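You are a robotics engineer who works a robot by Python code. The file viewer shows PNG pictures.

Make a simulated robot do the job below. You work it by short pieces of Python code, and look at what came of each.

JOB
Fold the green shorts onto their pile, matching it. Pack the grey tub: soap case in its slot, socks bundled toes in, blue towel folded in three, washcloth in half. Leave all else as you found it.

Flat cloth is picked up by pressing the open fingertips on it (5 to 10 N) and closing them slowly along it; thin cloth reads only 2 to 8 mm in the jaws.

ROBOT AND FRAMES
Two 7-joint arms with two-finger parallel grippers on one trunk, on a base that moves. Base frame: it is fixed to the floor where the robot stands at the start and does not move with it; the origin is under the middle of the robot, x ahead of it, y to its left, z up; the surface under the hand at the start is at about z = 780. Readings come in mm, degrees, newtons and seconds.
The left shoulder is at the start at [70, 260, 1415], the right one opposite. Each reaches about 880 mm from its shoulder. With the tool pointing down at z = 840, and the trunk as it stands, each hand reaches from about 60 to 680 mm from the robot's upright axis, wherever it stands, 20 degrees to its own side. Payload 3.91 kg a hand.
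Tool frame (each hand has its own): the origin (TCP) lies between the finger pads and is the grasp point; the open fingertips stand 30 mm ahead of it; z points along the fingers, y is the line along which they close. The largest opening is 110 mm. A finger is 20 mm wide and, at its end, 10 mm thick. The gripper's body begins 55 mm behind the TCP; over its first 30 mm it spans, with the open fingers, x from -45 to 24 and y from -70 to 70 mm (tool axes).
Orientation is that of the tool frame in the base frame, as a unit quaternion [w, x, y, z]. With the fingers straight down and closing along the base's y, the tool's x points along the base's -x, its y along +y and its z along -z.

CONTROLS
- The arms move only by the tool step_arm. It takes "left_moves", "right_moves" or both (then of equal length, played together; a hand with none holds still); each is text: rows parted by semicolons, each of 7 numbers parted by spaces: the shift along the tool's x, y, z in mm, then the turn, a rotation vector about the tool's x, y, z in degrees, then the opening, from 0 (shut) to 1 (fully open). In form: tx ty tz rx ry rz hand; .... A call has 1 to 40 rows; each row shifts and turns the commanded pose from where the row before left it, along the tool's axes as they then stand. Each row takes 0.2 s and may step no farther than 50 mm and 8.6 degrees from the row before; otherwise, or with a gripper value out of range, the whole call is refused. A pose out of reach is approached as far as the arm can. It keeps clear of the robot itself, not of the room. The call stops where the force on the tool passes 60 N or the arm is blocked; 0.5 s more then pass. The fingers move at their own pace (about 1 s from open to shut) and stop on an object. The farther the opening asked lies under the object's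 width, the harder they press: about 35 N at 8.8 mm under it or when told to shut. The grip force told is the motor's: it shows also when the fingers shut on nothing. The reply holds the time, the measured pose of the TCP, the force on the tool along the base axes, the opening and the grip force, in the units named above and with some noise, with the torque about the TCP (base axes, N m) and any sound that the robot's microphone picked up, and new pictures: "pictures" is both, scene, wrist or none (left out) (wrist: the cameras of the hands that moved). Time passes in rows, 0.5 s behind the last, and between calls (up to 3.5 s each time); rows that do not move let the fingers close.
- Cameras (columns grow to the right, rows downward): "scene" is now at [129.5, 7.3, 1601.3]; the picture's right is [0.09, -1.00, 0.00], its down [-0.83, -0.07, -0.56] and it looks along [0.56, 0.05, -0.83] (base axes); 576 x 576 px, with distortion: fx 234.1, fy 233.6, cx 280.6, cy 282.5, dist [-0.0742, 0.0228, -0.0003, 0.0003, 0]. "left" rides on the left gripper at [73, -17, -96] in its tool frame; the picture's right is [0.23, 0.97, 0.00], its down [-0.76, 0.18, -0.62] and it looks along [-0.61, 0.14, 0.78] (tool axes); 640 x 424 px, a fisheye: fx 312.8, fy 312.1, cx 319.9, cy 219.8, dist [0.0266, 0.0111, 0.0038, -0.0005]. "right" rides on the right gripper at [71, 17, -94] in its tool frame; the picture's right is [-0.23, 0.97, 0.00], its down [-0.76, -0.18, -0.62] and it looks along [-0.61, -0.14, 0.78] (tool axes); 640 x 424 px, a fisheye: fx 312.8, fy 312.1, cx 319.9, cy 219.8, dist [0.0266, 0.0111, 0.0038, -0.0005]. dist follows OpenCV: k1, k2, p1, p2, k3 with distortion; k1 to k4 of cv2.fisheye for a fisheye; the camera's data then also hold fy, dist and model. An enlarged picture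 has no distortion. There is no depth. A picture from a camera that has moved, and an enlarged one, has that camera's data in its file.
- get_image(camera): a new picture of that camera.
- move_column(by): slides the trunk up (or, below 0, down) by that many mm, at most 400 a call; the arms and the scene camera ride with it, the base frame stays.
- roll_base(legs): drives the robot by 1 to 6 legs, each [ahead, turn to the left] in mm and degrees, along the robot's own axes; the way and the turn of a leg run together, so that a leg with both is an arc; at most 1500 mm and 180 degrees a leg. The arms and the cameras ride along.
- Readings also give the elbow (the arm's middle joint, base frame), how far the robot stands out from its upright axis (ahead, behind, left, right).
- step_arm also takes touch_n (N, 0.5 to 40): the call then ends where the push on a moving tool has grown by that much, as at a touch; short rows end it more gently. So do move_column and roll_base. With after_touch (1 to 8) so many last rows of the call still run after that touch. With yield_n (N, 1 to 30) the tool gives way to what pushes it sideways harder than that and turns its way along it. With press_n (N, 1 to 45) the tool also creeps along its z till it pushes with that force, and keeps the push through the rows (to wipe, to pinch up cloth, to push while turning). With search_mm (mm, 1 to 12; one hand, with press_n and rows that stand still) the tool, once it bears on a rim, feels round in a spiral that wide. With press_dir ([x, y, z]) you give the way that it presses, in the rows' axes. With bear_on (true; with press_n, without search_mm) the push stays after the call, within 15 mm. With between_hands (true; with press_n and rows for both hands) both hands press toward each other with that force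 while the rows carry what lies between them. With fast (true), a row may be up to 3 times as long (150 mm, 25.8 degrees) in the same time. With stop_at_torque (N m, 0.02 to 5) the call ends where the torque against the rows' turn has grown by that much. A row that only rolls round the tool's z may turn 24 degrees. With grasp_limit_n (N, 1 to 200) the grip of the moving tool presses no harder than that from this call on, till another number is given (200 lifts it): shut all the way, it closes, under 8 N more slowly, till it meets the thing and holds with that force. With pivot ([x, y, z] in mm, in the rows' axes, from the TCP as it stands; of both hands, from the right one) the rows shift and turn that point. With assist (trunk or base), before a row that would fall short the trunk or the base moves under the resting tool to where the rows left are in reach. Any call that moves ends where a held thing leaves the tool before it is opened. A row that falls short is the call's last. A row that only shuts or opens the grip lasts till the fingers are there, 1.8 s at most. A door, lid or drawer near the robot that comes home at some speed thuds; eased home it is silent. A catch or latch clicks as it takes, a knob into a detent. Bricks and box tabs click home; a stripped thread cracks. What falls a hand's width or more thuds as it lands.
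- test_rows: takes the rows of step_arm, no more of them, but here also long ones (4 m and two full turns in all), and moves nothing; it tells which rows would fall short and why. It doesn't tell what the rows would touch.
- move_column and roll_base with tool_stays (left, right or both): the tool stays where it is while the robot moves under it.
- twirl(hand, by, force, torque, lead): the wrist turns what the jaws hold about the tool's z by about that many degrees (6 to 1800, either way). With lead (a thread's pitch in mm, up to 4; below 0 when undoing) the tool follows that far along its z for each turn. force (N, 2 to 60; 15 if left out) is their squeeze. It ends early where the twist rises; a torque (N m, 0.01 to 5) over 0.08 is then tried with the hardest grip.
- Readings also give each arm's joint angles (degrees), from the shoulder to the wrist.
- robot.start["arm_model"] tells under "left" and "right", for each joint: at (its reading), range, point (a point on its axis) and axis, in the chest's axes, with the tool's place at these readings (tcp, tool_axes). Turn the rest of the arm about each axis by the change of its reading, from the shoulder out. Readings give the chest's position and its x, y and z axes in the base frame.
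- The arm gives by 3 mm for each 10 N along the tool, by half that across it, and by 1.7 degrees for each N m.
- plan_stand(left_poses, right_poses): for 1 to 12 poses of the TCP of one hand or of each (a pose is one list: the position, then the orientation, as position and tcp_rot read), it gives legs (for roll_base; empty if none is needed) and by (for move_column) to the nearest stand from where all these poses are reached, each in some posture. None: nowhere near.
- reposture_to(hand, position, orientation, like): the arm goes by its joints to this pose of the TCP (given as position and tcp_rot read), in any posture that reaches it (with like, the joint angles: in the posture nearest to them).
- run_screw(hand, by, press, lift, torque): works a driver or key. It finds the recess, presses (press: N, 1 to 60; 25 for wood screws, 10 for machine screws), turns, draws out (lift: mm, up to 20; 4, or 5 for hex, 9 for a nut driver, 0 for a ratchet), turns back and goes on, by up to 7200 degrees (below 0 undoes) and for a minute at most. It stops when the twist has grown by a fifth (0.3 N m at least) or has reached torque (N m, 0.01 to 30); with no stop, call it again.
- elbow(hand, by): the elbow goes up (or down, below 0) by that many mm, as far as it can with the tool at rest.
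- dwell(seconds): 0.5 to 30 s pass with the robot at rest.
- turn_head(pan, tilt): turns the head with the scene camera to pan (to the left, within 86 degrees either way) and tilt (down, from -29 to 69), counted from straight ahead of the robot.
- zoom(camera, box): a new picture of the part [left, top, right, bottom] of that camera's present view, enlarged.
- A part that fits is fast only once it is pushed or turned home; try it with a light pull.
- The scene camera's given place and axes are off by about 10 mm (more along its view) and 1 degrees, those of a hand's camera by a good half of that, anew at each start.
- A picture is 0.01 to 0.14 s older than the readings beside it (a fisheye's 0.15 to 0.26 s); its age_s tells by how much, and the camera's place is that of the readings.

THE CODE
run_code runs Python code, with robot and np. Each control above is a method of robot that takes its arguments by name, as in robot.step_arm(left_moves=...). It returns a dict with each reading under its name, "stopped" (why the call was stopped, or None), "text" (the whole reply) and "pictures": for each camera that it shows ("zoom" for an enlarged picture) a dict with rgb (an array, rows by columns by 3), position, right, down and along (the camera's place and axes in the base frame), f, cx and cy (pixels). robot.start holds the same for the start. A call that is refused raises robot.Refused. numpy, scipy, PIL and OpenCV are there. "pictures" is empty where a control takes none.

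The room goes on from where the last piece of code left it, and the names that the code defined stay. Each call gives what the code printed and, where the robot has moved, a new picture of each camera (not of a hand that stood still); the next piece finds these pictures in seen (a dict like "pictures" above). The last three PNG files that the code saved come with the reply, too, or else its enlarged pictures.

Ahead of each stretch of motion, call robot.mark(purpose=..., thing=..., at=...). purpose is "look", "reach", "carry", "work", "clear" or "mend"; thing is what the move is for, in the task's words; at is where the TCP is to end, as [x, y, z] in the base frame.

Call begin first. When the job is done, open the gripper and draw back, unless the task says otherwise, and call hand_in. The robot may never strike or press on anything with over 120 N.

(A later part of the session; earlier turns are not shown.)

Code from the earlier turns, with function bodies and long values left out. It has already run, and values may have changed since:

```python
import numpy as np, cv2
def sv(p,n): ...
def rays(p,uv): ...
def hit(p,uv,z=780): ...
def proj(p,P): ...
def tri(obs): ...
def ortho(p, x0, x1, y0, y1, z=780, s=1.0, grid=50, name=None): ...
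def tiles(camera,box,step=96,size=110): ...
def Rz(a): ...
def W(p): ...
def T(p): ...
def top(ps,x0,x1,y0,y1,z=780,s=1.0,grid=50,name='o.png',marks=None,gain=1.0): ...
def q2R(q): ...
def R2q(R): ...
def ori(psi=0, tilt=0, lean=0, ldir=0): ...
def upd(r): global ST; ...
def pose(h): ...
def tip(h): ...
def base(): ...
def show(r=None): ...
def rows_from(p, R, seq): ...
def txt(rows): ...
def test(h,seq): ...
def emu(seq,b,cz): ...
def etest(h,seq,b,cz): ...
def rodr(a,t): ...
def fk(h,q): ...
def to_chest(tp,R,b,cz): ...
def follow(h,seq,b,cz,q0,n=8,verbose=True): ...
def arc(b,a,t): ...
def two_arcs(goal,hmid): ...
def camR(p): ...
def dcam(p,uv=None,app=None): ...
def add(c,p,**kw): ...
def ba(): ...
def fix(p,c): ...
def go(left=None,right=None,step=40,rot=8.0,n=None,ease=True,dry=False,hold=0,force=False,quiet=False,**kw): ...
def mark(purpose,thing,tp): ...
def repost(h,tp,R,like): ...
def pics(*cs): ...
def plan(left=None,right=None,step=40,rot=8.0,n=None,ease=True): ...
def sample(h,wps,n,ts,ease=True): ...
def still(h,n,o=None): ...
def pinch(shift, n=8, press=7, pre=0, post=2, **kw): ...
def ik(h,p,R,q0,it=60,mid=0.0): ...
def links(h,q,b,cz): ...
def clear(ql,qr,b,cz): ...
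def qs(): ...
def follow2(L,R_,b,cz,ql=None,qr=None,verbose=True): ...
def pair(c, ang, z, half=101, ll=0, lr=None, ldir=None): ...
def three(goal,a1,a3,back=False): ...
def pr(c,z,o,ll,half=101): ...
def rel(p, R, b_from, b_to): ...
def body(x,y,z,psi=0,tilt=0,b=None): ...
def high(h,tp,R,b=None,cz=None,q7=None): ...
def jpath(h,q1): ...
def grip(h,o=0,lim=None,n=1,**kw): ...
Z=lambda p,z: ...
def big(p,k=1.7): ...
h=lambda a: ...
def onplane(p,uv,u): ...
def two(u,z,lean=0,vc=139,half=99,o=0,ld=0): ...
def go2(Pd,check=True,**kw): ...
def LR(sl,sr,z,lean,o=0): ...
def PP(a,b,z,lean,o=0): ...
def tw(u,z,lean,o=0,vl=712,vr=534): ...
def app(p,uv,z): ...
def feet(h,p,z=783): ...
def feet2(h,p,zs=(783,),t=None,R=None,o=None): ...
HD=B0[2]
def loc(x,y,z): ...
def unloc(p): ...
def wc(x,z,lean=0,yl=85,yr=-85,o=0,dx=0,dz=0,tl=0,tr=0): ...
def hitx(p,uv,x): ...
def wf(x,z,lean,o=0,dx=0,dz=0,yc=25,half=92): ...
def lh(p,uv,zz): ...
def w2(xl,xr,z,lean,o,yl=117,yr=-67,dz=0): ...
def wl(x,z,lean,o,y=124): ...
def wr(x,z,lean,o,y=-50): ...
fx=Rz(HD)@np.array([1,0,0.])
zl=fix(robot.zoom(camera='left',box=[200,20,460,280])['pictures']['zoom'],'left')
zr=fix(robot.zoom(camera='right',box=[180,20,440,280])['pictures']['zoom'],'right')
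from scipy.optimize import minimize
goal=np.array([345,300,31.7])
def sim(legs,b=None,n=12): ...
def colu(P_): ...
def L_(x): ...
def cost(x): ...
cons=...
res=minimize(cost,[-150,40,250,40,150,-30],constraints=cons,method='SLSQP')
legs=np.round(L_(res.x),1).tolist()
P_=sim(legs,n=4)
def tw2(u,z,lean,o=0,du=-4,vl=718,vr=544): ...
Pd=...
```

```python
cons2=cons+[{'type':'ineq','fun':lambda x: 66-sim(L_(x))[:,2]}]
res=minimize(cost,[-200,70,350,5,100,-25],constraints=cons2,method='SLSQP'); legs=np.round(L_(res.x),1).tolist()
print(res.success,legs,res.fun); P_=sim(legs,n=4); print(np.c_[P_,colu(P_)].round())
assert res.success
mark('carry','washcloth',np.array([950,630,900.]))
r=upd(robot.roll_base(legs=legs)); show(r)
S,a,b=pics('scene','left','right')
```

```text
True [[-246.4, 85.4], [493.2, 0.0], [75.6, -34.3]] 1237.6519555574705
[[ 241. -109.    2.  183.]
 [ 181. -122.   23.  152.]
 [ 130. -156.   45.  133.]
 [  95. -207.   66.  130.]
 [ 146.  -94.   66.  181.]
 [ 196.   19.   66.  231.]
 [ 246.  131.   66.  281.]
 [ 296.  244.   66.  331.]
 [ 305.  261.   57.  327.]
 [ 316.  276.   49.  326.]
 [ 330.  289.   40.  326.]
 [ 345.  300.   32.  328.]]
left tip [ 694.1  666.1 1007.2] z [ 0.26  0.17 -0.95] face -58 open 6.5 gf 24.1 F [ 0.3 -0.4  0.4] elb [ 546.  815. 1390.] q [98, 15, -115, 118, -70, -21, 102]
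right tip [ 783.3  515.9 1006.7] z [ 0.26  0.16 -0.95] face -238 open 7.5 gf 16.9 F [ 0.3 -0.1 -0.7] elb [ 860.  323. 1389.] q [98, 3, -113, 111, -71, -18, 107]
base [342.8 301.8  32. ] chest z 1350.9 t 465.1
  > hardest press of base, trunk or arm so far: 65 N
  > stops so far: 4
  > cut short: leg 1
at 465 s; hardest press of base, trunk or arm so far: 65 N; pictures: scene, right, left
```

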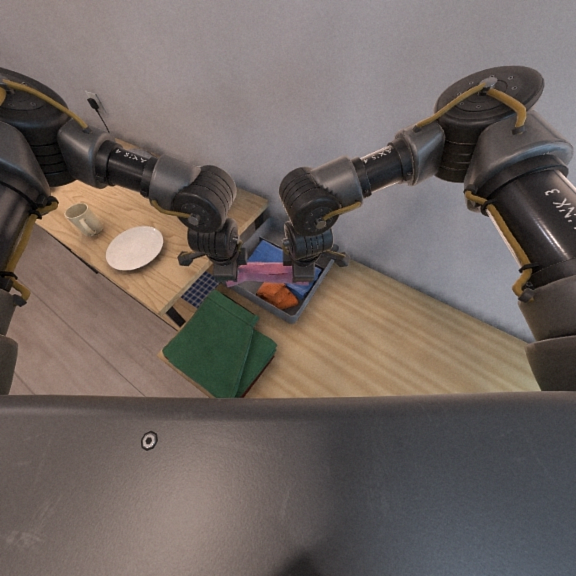

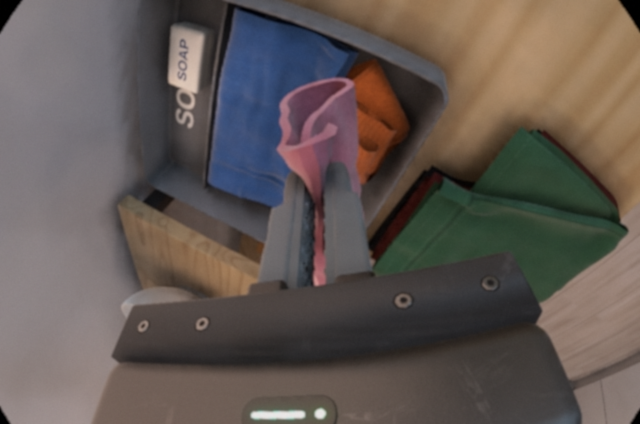

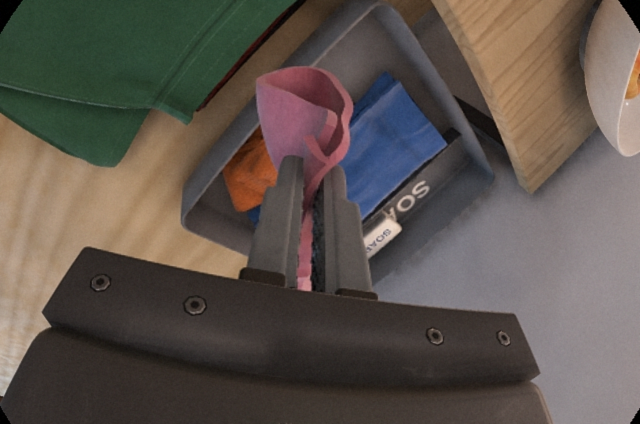

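```python
print(r['text'][-900:])
top([b],700,1090,460,820,z=797,s=2.2,grid=50,name='a.png')
top([a],700,1090,460,820,z=797,s=2.2,grid=50,name='b.png')
```

```text
0.377, 0.913, 0.146]
left_ft_force: [0.4, -0.3, 0.4]
left_moment: [-0.01, 0.05, 0.1]
left_opening: 6.5
left_gripper_force: 24.1
left_joint angles: [98.0, 14.8, -115.1, 118.4, -70.0, -21.3, 102.0]
left_elbow: [345.0, 918.0, 1390.0]
right_position: [638.2, 674.7, 1035.3]
right_tcp_rot: [-0.142, 0.913, -0.377, 0.061]
right_ft_force: [0.3, 0.0, -0.7]
right_moment: [0.01, 0.02, 0.08]
right_opening: 7.5
right_gripper_force: 16.9
right_joint angles: [97.5, 3.4, -113.4, 111.3, -71.3, -18.0, 107.1]
right_elbow: [763.0, 511.0, 1389.0]
trunk travel left (down, up): [-861.0, 79.0]
robot x, y, heading: [264.8, 372.1, 45.2]
stands out: [520.0, 280.0, 400.0, 330.0]
chest position: [266.8, 373.3, 1350.9]
chest axes: [[0.7055, 0.7088, -0.0002], [-0.7088, 0.7055, -0.0004], [-0.0002, 0.0004, 1.0]]
head pan, tilt: [0.1, 58.1]
hardest press of base, trunk or arm so far: 65 N
stops so far: 4
cut short: leg 1
at 465 s; hardest press of base, trunk or arm so far: 65 N; pictures: a.png, b.png
```

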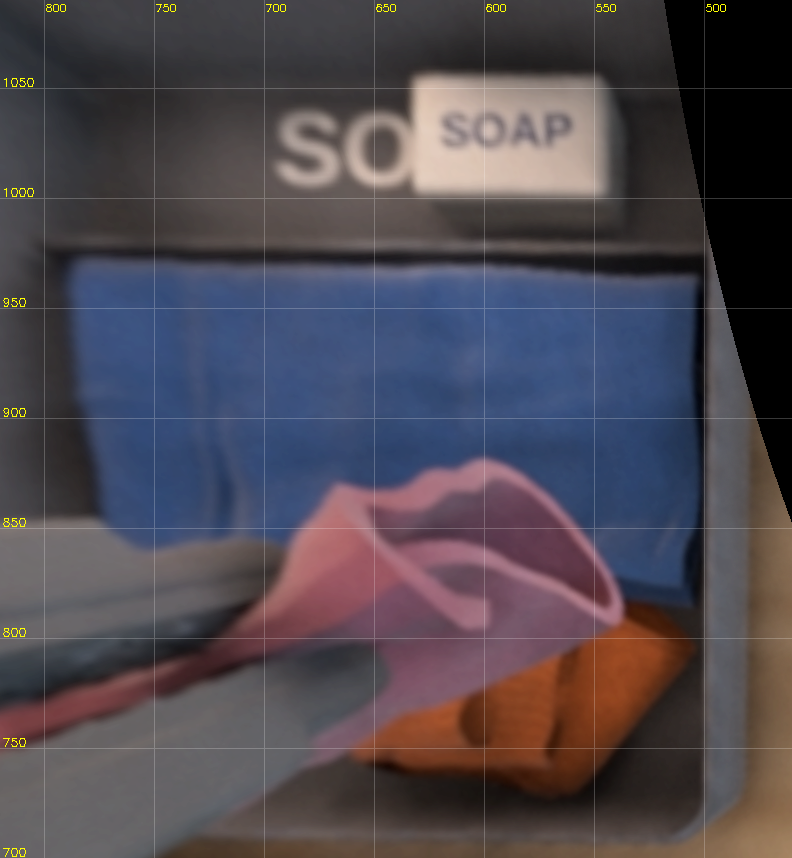

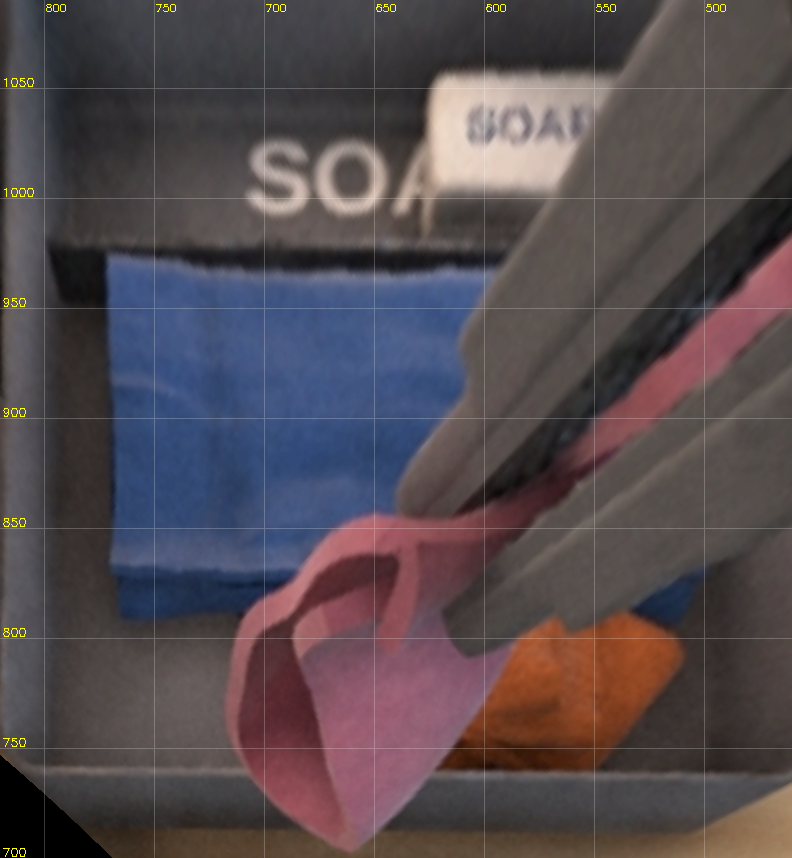

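```python
Pd=[tw2(800,1010,20,vl=700,vr=527),tw2(920,995,23),tw2(962,950,25)]
Pd[0]=((np.array([790,700,1008.]),ori(-74,0,20,14),0),(np.array([832,531,1008.]),ori(106,0,20,14),0))
r=go2(Pd,check=True,step=36,quiet=True)
r=upd(robot.move_column(by=-42)); show(r)
S,a,b=pics('scene','left','right')
zl=fix(robot.zoom(camera='left',box=[160,10,480,330])['pictures']['zoom'],'left')
zr=fix(robot.zoom(camera='right',box=[160,10,480,330])['pictures']['zoom'],'right')
sv(np.hstack([zl['rgb'],zr['rgb']]),'b.png')
z=fix(robot.zoom(camera='scene',box=[220,190,360,330])['pictures']['zoom'],'scene'); sv(big(z,1.7),'a.png')
```

```text
[ 790.  700. 1008.] [ 832.  531. 1008.] err 0 0 clear 173 [  93   18 -108   97  -62  -17   61] [  97    2 -113   99  -74  -15  113]
   [920. 718. 995.] [916. 544. 995.] err 0 0 clear 169 [  88    5 -107   58  -53   -1   23] [  93    2 -113   79  -76  -15  110]
   [962. 718. 950.] [958. 544. 950.] err 0 0 clear 165 [  81   -5 -107   32  -48    5   11] [  85    3 -110   67  -73  -22   98]
left tip [961.8 717.5 908.6] z [ 0.42 -0.   -0.91] face -90 open 6.5 gf 24.1 F [ 0.3 -0.4  0.4] elb [ 613.  707. 1258.] q [85, -5, -123, 39, -40, 12, 25]
right tip [958.1 543.3 908.6] z [ 0.42  0.   -0.91] face 90 open 7.5 gf 16.6 F [ 0.1 -0.2 -0.3] elb [ 849.  342. 1296.] q [91, 0, -123, 70, -65, -13, 105]
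base [342.8 301.8  32. ] chest z 1309.3 t 469.0
  > hardest press of base, trunk or arm so far: 65 N
  > stops so far: 4
at 469 s; hardest press of base, trunk or arm so far: 65 N; pictures: scene, right, left, b.png, a.png
```

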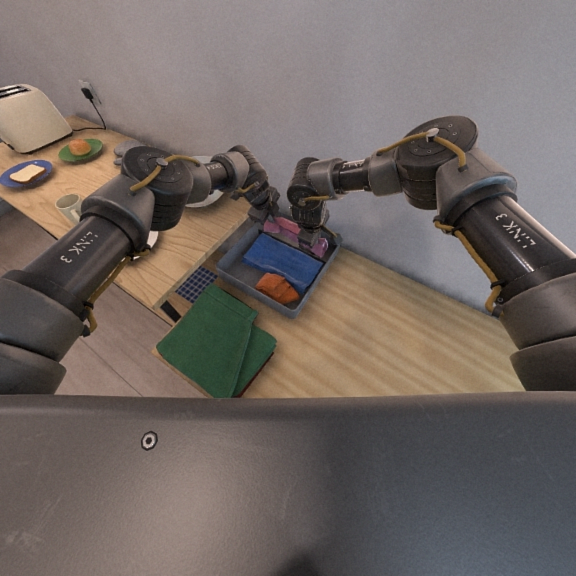

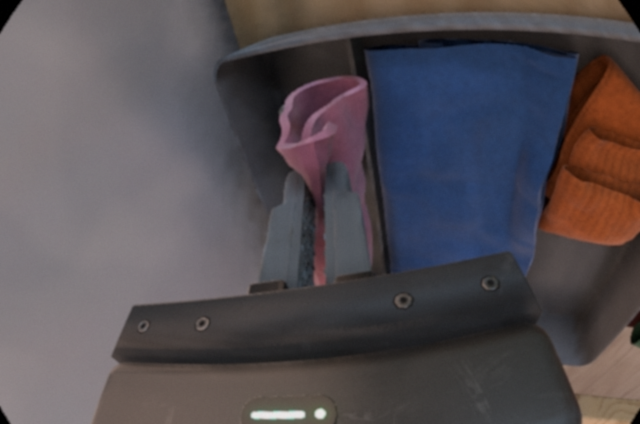

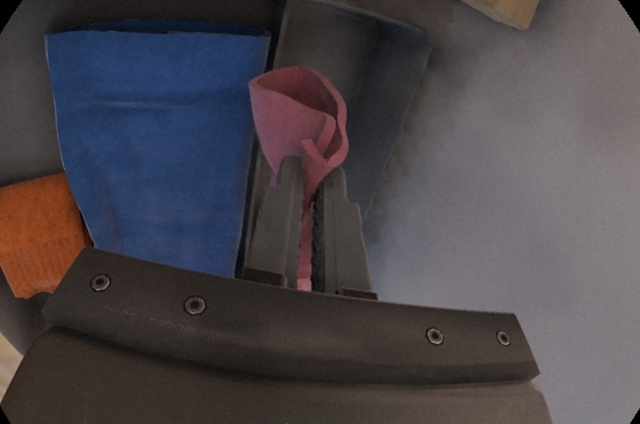

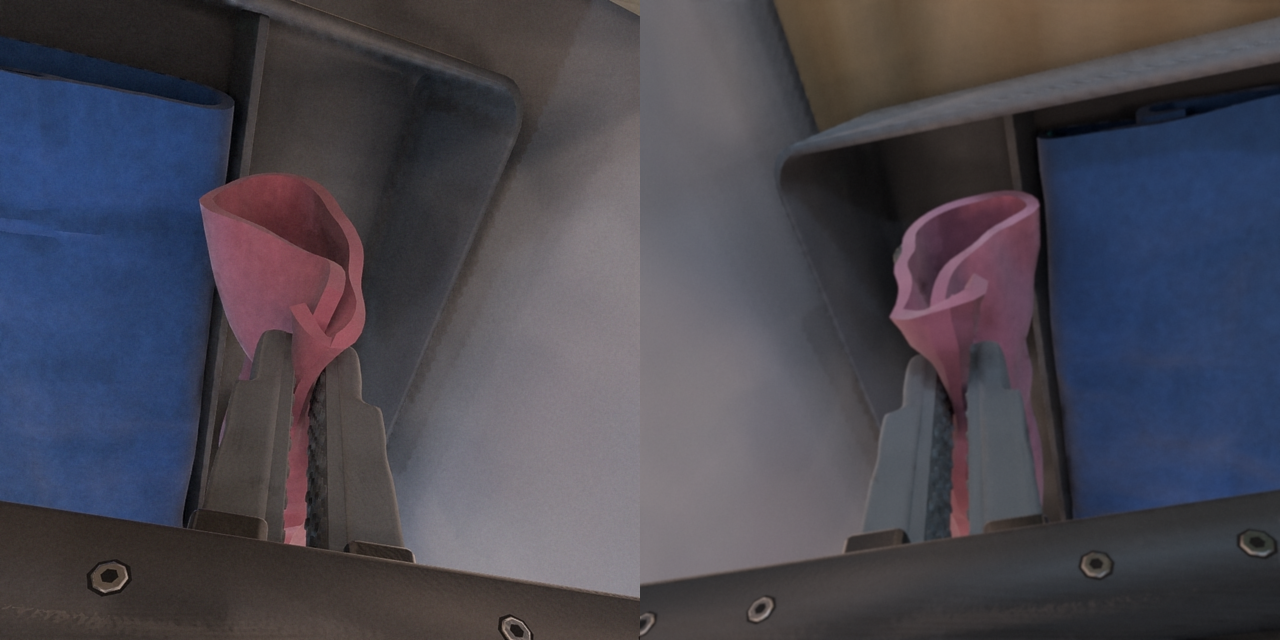

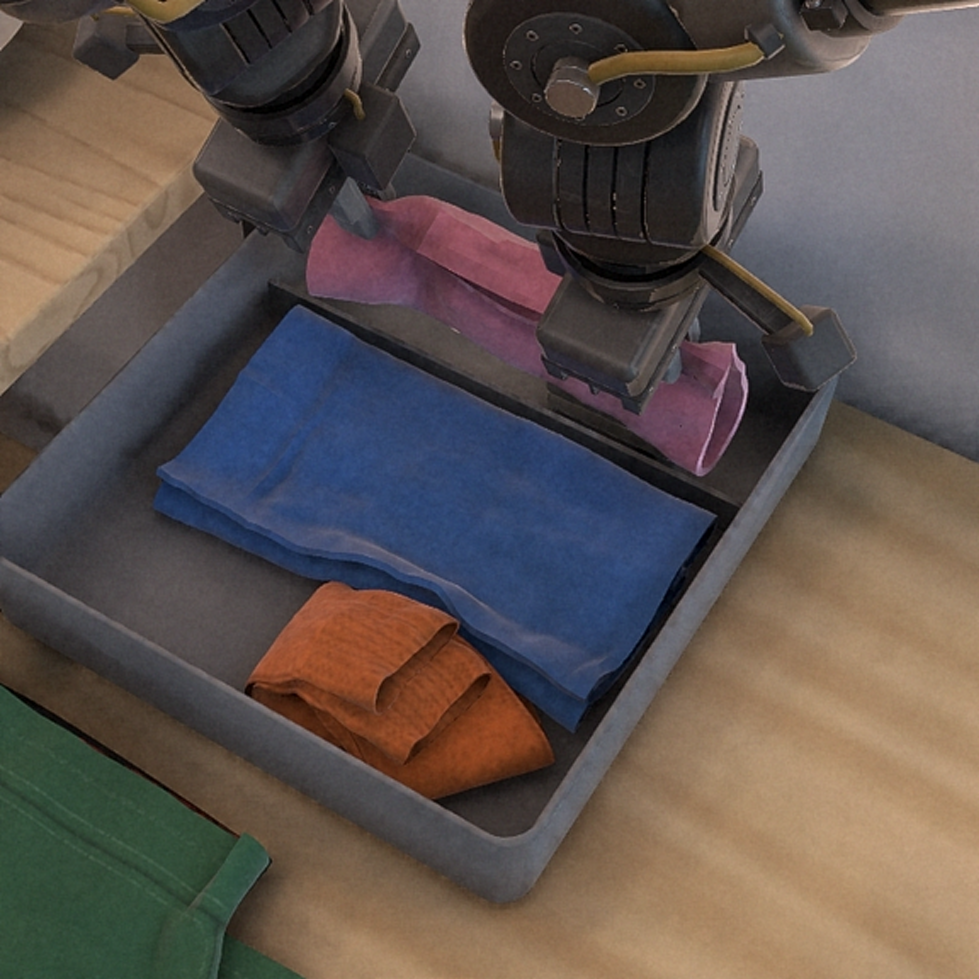

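```python
k=1.7
for nm,obs in dict(foldL=[(zl,(200,200)),(z,(308/k,291/k))],foldR=[(zr,(1037-640,200)),(z,(701/k,474/k))],
   towFL=[(zl,(232,104)),(z,(298/k,306/k))],towFR=[(zr,(1040-640,138)),(z,(717/k,513/k))],towNL=[(a,(46,33)),(z,(158/k,470/k))],towNR=[(b,(578,55)),(z,(586/k,700/k))],
   sock=[(b,(567,165)),(z,(457/k,625/k))]).items():
    X=tri(obs); print(nm,T(X[0]).round(),X[1])
```

```text
foldL [945. 744. 848.] [0.3, 0.3]
foldR [950. 511. 841.] [1.6, 1.6]
towFL [965. 768. 805.] [0.5, 0.5]
towFR [959. 499. 804.] [0.4, 0.4]
towNL [825. 766. 808.] [1.6, 1.6]
towNR [820. 503. 810.] [0.2, 0.2]
sock [819. 575. 820.] [0.2, 0.2]
at 469 s; hardest press of base, trunk or arm so far: 65 N; pictures: none, as the robot has not moved
```

```python
Pd=[tw2(973,885,26),tw2(968,872,26),tw2(940,870,26),tw2(910,858,25),tw2(886,840,23),tw2(871,822,20)]
mark('carry','washcloth',np.array([870,631,822.]))
r=go2(Pd,check=True,step=14)
S,a,b=pics('scene','left','right')
zl=fix(robot.zoom(camera='left',box=[190,10,510,330])['pictures']['zoom'],'left')
zr=fix(robot.zoom(camera='right',box=[130,10,450,330])['pictures']['zoom'],'right')
sv(np.hstack([zl['rgb'],zr['rgb']]),'b.png')
z=fix(robot.zoom(camera='scene',box=[220,190,360,330])['pictures']['zoom'],'scene'); sv(big(z,1.7),'a.png')
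```

```text
[973. 718. 885.] [969. 544. 885.] err 0 0 clear 154 [  77  -13 -117   16  -43   16   11] [  81    2 -109   62  -71  -25   93]
   [968. 718. 872.] [964. 544. 872.] err 0 0 clear 158 [  75  -12 -115   16  -43   14    9] [  80    2 -108   61  -70  -26   93]
   [940. 718. 870.] [936. 544. 870.] err 0 0 clear 173 [  77    0 -107   42  -44   -2   12] [  80    1 -109   66  -72  -27   99]
   [910. 718. 858.] [906. 544. 858.] err 0 0 clear 173 [  77    6 -107   53  -44   -7   16] [  79    0 -110   69  -74  -28  104]
   [886. 718. 840.] [882. 544. 840.] err 0 0 clear 173 [  76    8 -107   57  -45   -9   16] [  77   -1 -110   70  -73  -28  105]
   [871. 718. 822.] [867. 544. 822.] err 0 0 clear 173 [  74    7 -107   55  -47   -8   16] [  75   -1 -109   68  -72  -27  104]
left tip [871.2 718.1 821.2] z [ 0.35  0.   -0.94] face -90 open 6.5 gf 23.4 F [ 0.5 -0.2  0.5] elb [ 574.  765. 1223.] q [79, 6, -121, 59, -39, -3, 27]
right tip [867.3 544.2 821.2] z [ 0.34  0.   -0.94] face -270 open 7.4 gf 16.1 F [ 0.4 -0.1 -0.5] elb [ 825.  359. 1232.] q [81, -4, -123, 71, -64, -18, 112]
base [342.8 301.8  32. ] chest z 1309.6 t 472.3
  > left joints allow a turn about the tool's z of: [210.0, -290.0]
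  > right joints allow a turn about the tool's z of: [80.0, -300.0]
  > hardest press of base, trunk or arm so far: 65 N
  > stops so far: 4
at 472 s; hardest press of base, trunk or arm so far: 65 N; pictures: scene, right, left, b.png, a.png
```

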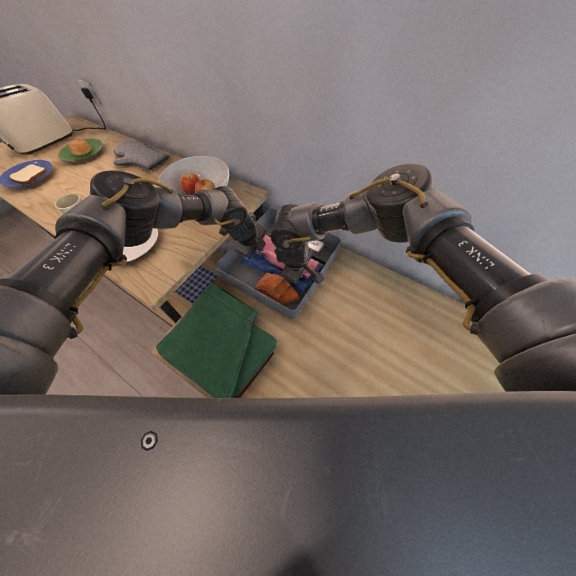

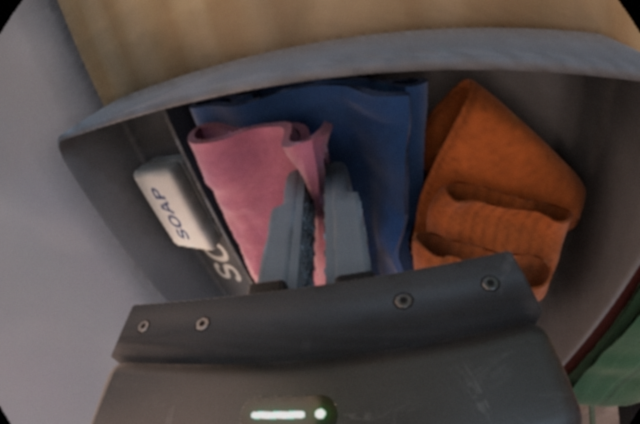

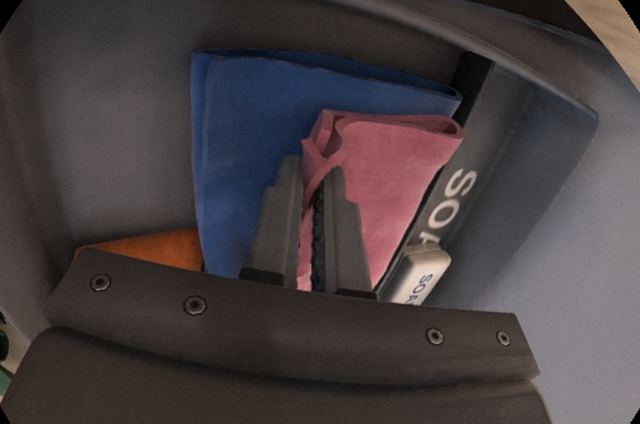

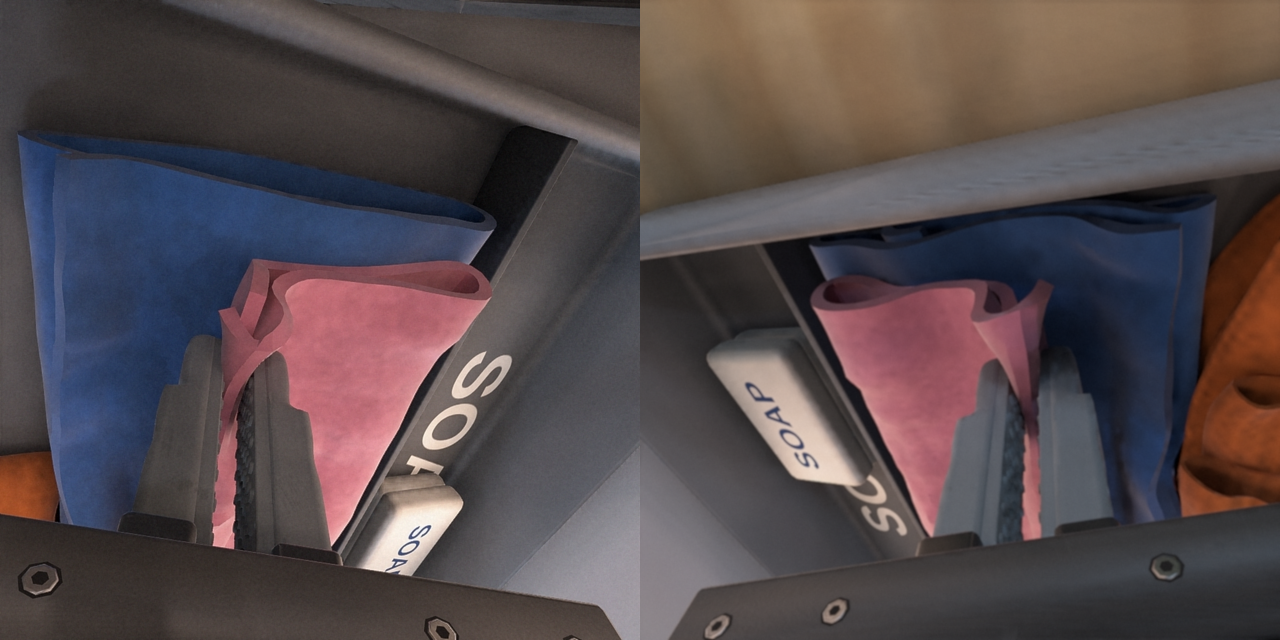

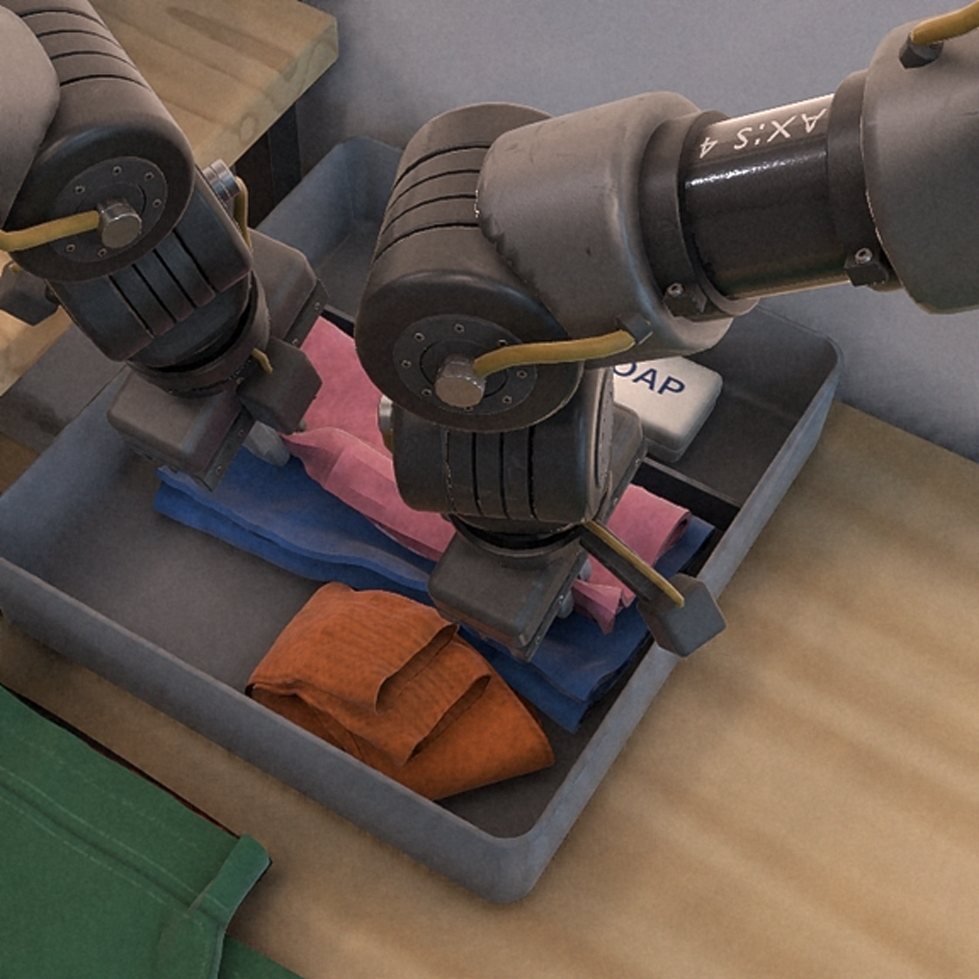

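```python
mark('clear','washcloth',np.array([850,631,826.]))
r=go2([tw2(851,823,12,44)],check=False,n=6)
S,a,b=pics('scene','left','right')
zl=fix(robot.zoom(camera='left',box=[190,10,510,330])['pictures']['zoom'],'left')
zr=fix(robot.zoom(camera='right',box=[130,10,450,330])['pictures']['zoom'],'right')
sv(np.hstack([zl['rgb'],zr['rgb']]),'b.png')
z=fix(robot.zoom(camera='scene',box=[220,190,360,330])['pictures']['zoom'],'scene'); sv(big(z,1.7),'a.png')
```

```text
left tip [851.  717.8 823.1] z [ 0.21  0.   -0.98] face -90 open 43.7 gf 0.1 F [ 0.4 -0.4  0.3] elb [ 587.  748. 1230.] q [80, 2, -122, 54, -47, 5, 26]
right tip [847.  543.5 823. ] z [ 0.21 -0.   -0.98] face -270 open 43.7 gf 0.1 F [ 0.7 -0.3 -0.4] elb [ 833.  350. 1234.] q [81, -2, -120, 72, -64, -11, 109]
base [342.8 301.8  32. ] chest z 1309.5 t 473.9
  > left joints allow a turn about the tool's z of: [210.0, -300.0]
  > right joints allow a turn about the tool's z of: [80.0, -290.0]
  > hardest press of base, trunk or arm so far: 65 N
  > stops so far: 4
at 474 s; hardest press of base, trunk or arm so far: 65 N; pictures: scene, right, left, b.png, a.png
```

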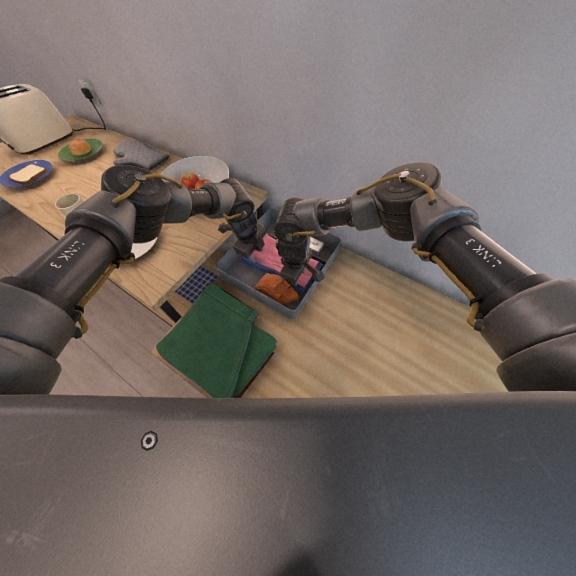

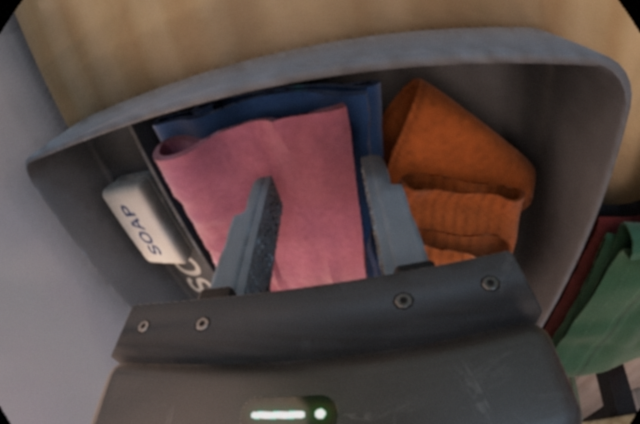

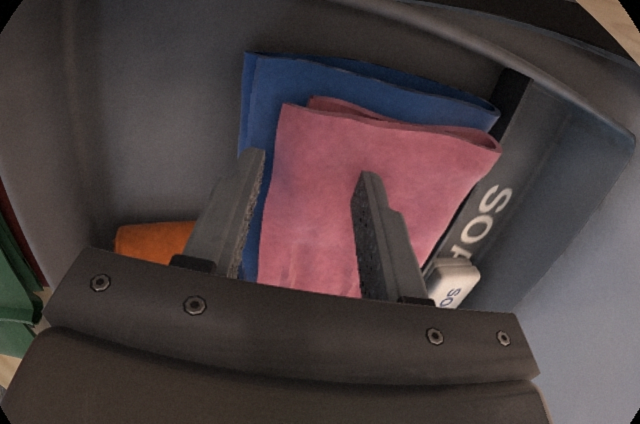

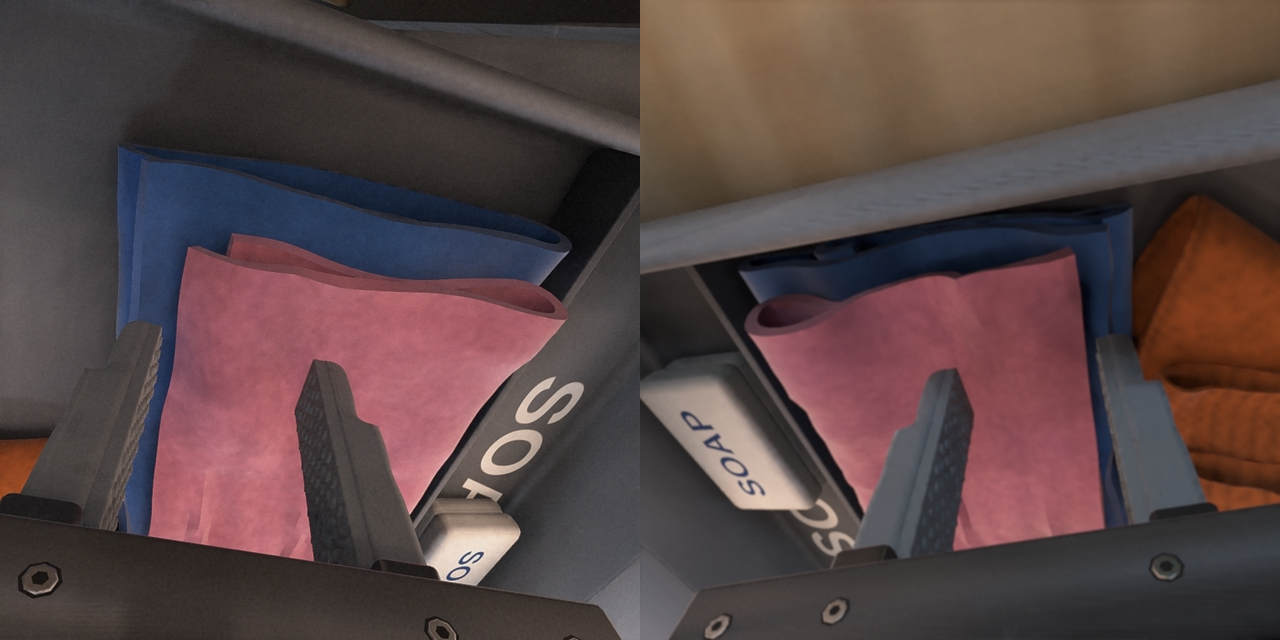

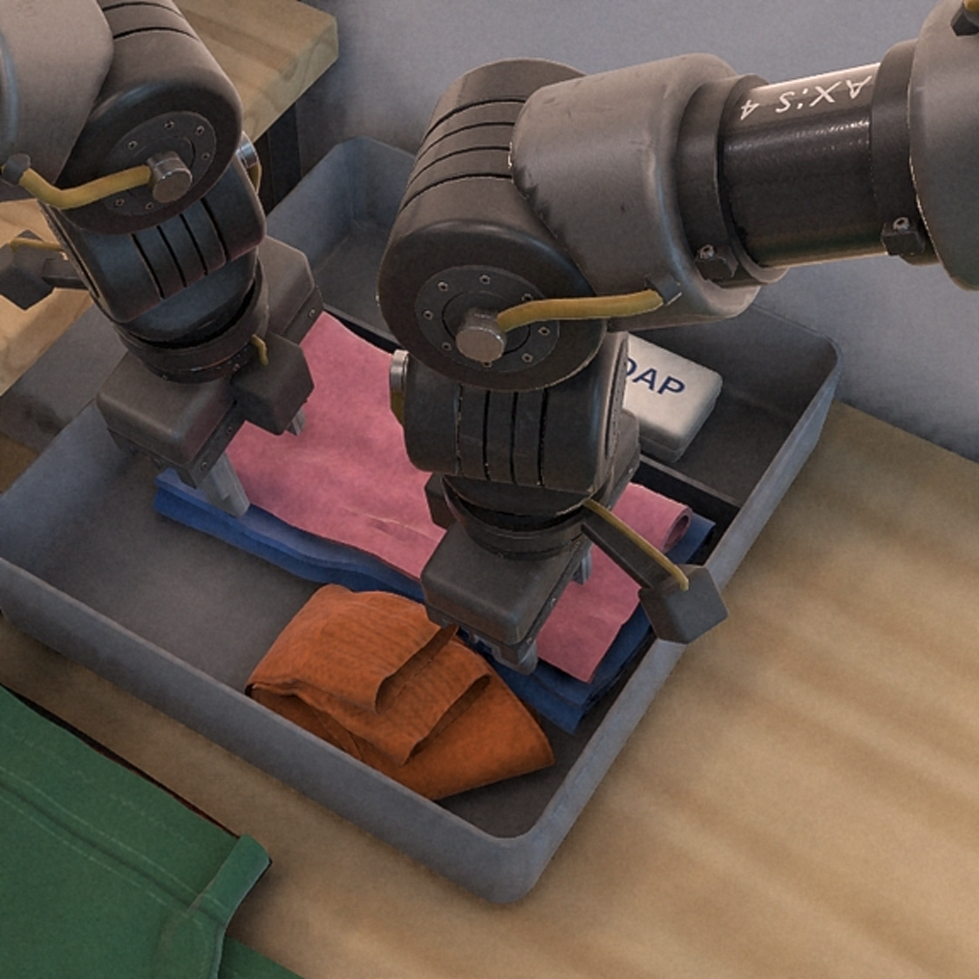

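```python
z1=fix(robot.zoom(camera='right',box=[140,60,260,180])['pictures']['zoom'],'right')
z2=fix(robot.zoom(camera='right',box=[245,60,365,180])['pictures']['zoom'],'right')
def gam(im,g=0.7): return (255*(im/255.)**g).astype(np.uint8)
sv(gam(np.hstack([z1['rgb'],z2['rgb']])),'a.png')
z3=fix(robot.zoom(camera='scene',box=[280,245,335,300])['pictures']['zoom'],'scene'); sv(gam(big(z3,1.7)),'b.png')
th=lambda p,uv,zz: T(hit(p,uv,zz)[0]).round(1)
print('L top corner',th(zl,(189,247),812),'low corner',th(zl,(233,235),809),'fold',th(zl,(568,315),812))
print('R top corner',th(zr,(1074-640,250),814),'lip',th(zr,(960-640,277),812),'fold',th(zr,(746-640,325),812))
```

```text
L top corner [835.5 749.3 812. ] low corner [847.4 753.5 809. ] fold [970.1 747.5 812. ]
R top corner [828.9 507.9 814. ] lip [866.  511.2 812. ] fold [956.4 516.8 812. ]
at 474 s; hardest press of base, trunk or arm so far: 65 N; pictures: a.png, b.png
```

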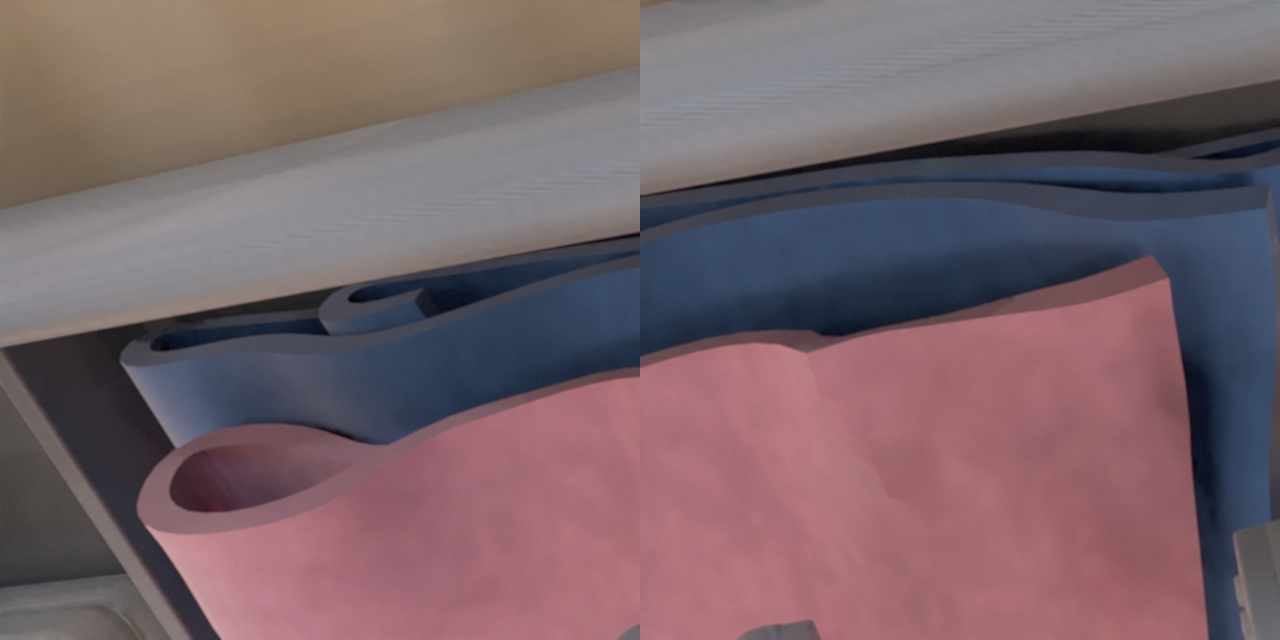

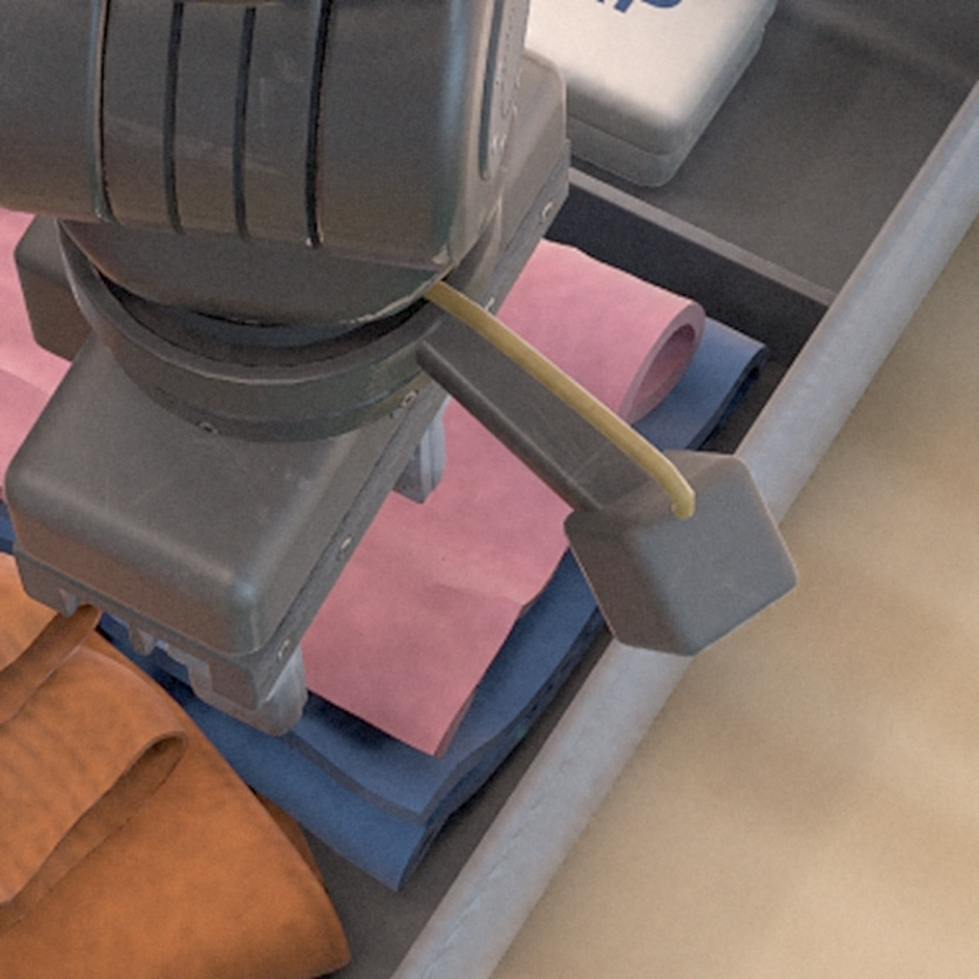

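```python
bb=base()
pl,Rl=body(400,230,1060,-90,0); pr,Rr=body(400,-200,1060,90,0)
Rl=ori(bb[2]-90,0,10,bb[2]); Rr=ori(bb[2]+90,0,10,bb[2])
Pd=[tw2(845,900,12,50),((np.array([790,712,990.]),ori(-84,0,12,6),70),(np.array([835,505,990.]),ori(98,0,12,8),70)),((pl,Rl,90),(pr,Rr,90))]
mark('clear','washcloth',pl)
r=go2(Pd,check=True,step=36)
S,a,b=pics('scene','left','right')
z=fix(robot.zoom(camera='scene',box=[205,195,355,345])['pictures']['zoom'],'scene'); sv(big(z,1.7),'a.png')
z4=fix(robot.zoom(camera='scene',box=[140,260,290,410])['pictures']['zoom'],'scene'); sv(big(z4,1.7),'b.png')
```

```text
[845. 718. 900.] [841. 544. 900.] err 0 0 clear 171 [  84    8 -107   63  -60   -2   25] [  87    1 -111   81  -73  -11  113]
   [790. 712. 990.] [835. 505. 990.] err 0 0 clear 212 [  97   17 -108   89  -65   -2   47] [ 100    7 -112  101  -73   -4  117]
   [ 560.  709. 1060.] [ 788.  344. 1060.] err 0 0 clear 426 [ 123   30 -127  142  -59   -6  104] [ 114   28 -112  142  -71   -4  111]
left tip [ 560.4  708.7 1060.2] z [ 0.15  0.09 -0.98] face -58 open 88.7 gf 0.0 F [ 0.3 -0.3  0.7] elb [ 428.  878. 1438.] q [115, 34, -114, 143, -71, -5, 106]
right tip [ 786.6  344.4 1059.6] z [ 0.15  0.1  -0.98] face -239 open 88.7 gf 0.1 F [ 0.2  0.1 -0.3] elb [ 894.  164. 1443.] q [114, 27, -113, 142, -70, -5, 112]
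base [342.8 301.8  32. ] chest z 1309.7 t 477.4
  > left joints allow a turn about the tool's z of: [280.0, -60.0]
  > right joints allow a turn about the tool's z of: [60.0, -280.0]
  > hardest press of base, trunk or arm so far: 65 N
  > stops so far: 4
at 477 s; hardest press of base, trunk or arm so far: 65 N; pictures: scene, right, left, a.png, b.png
```

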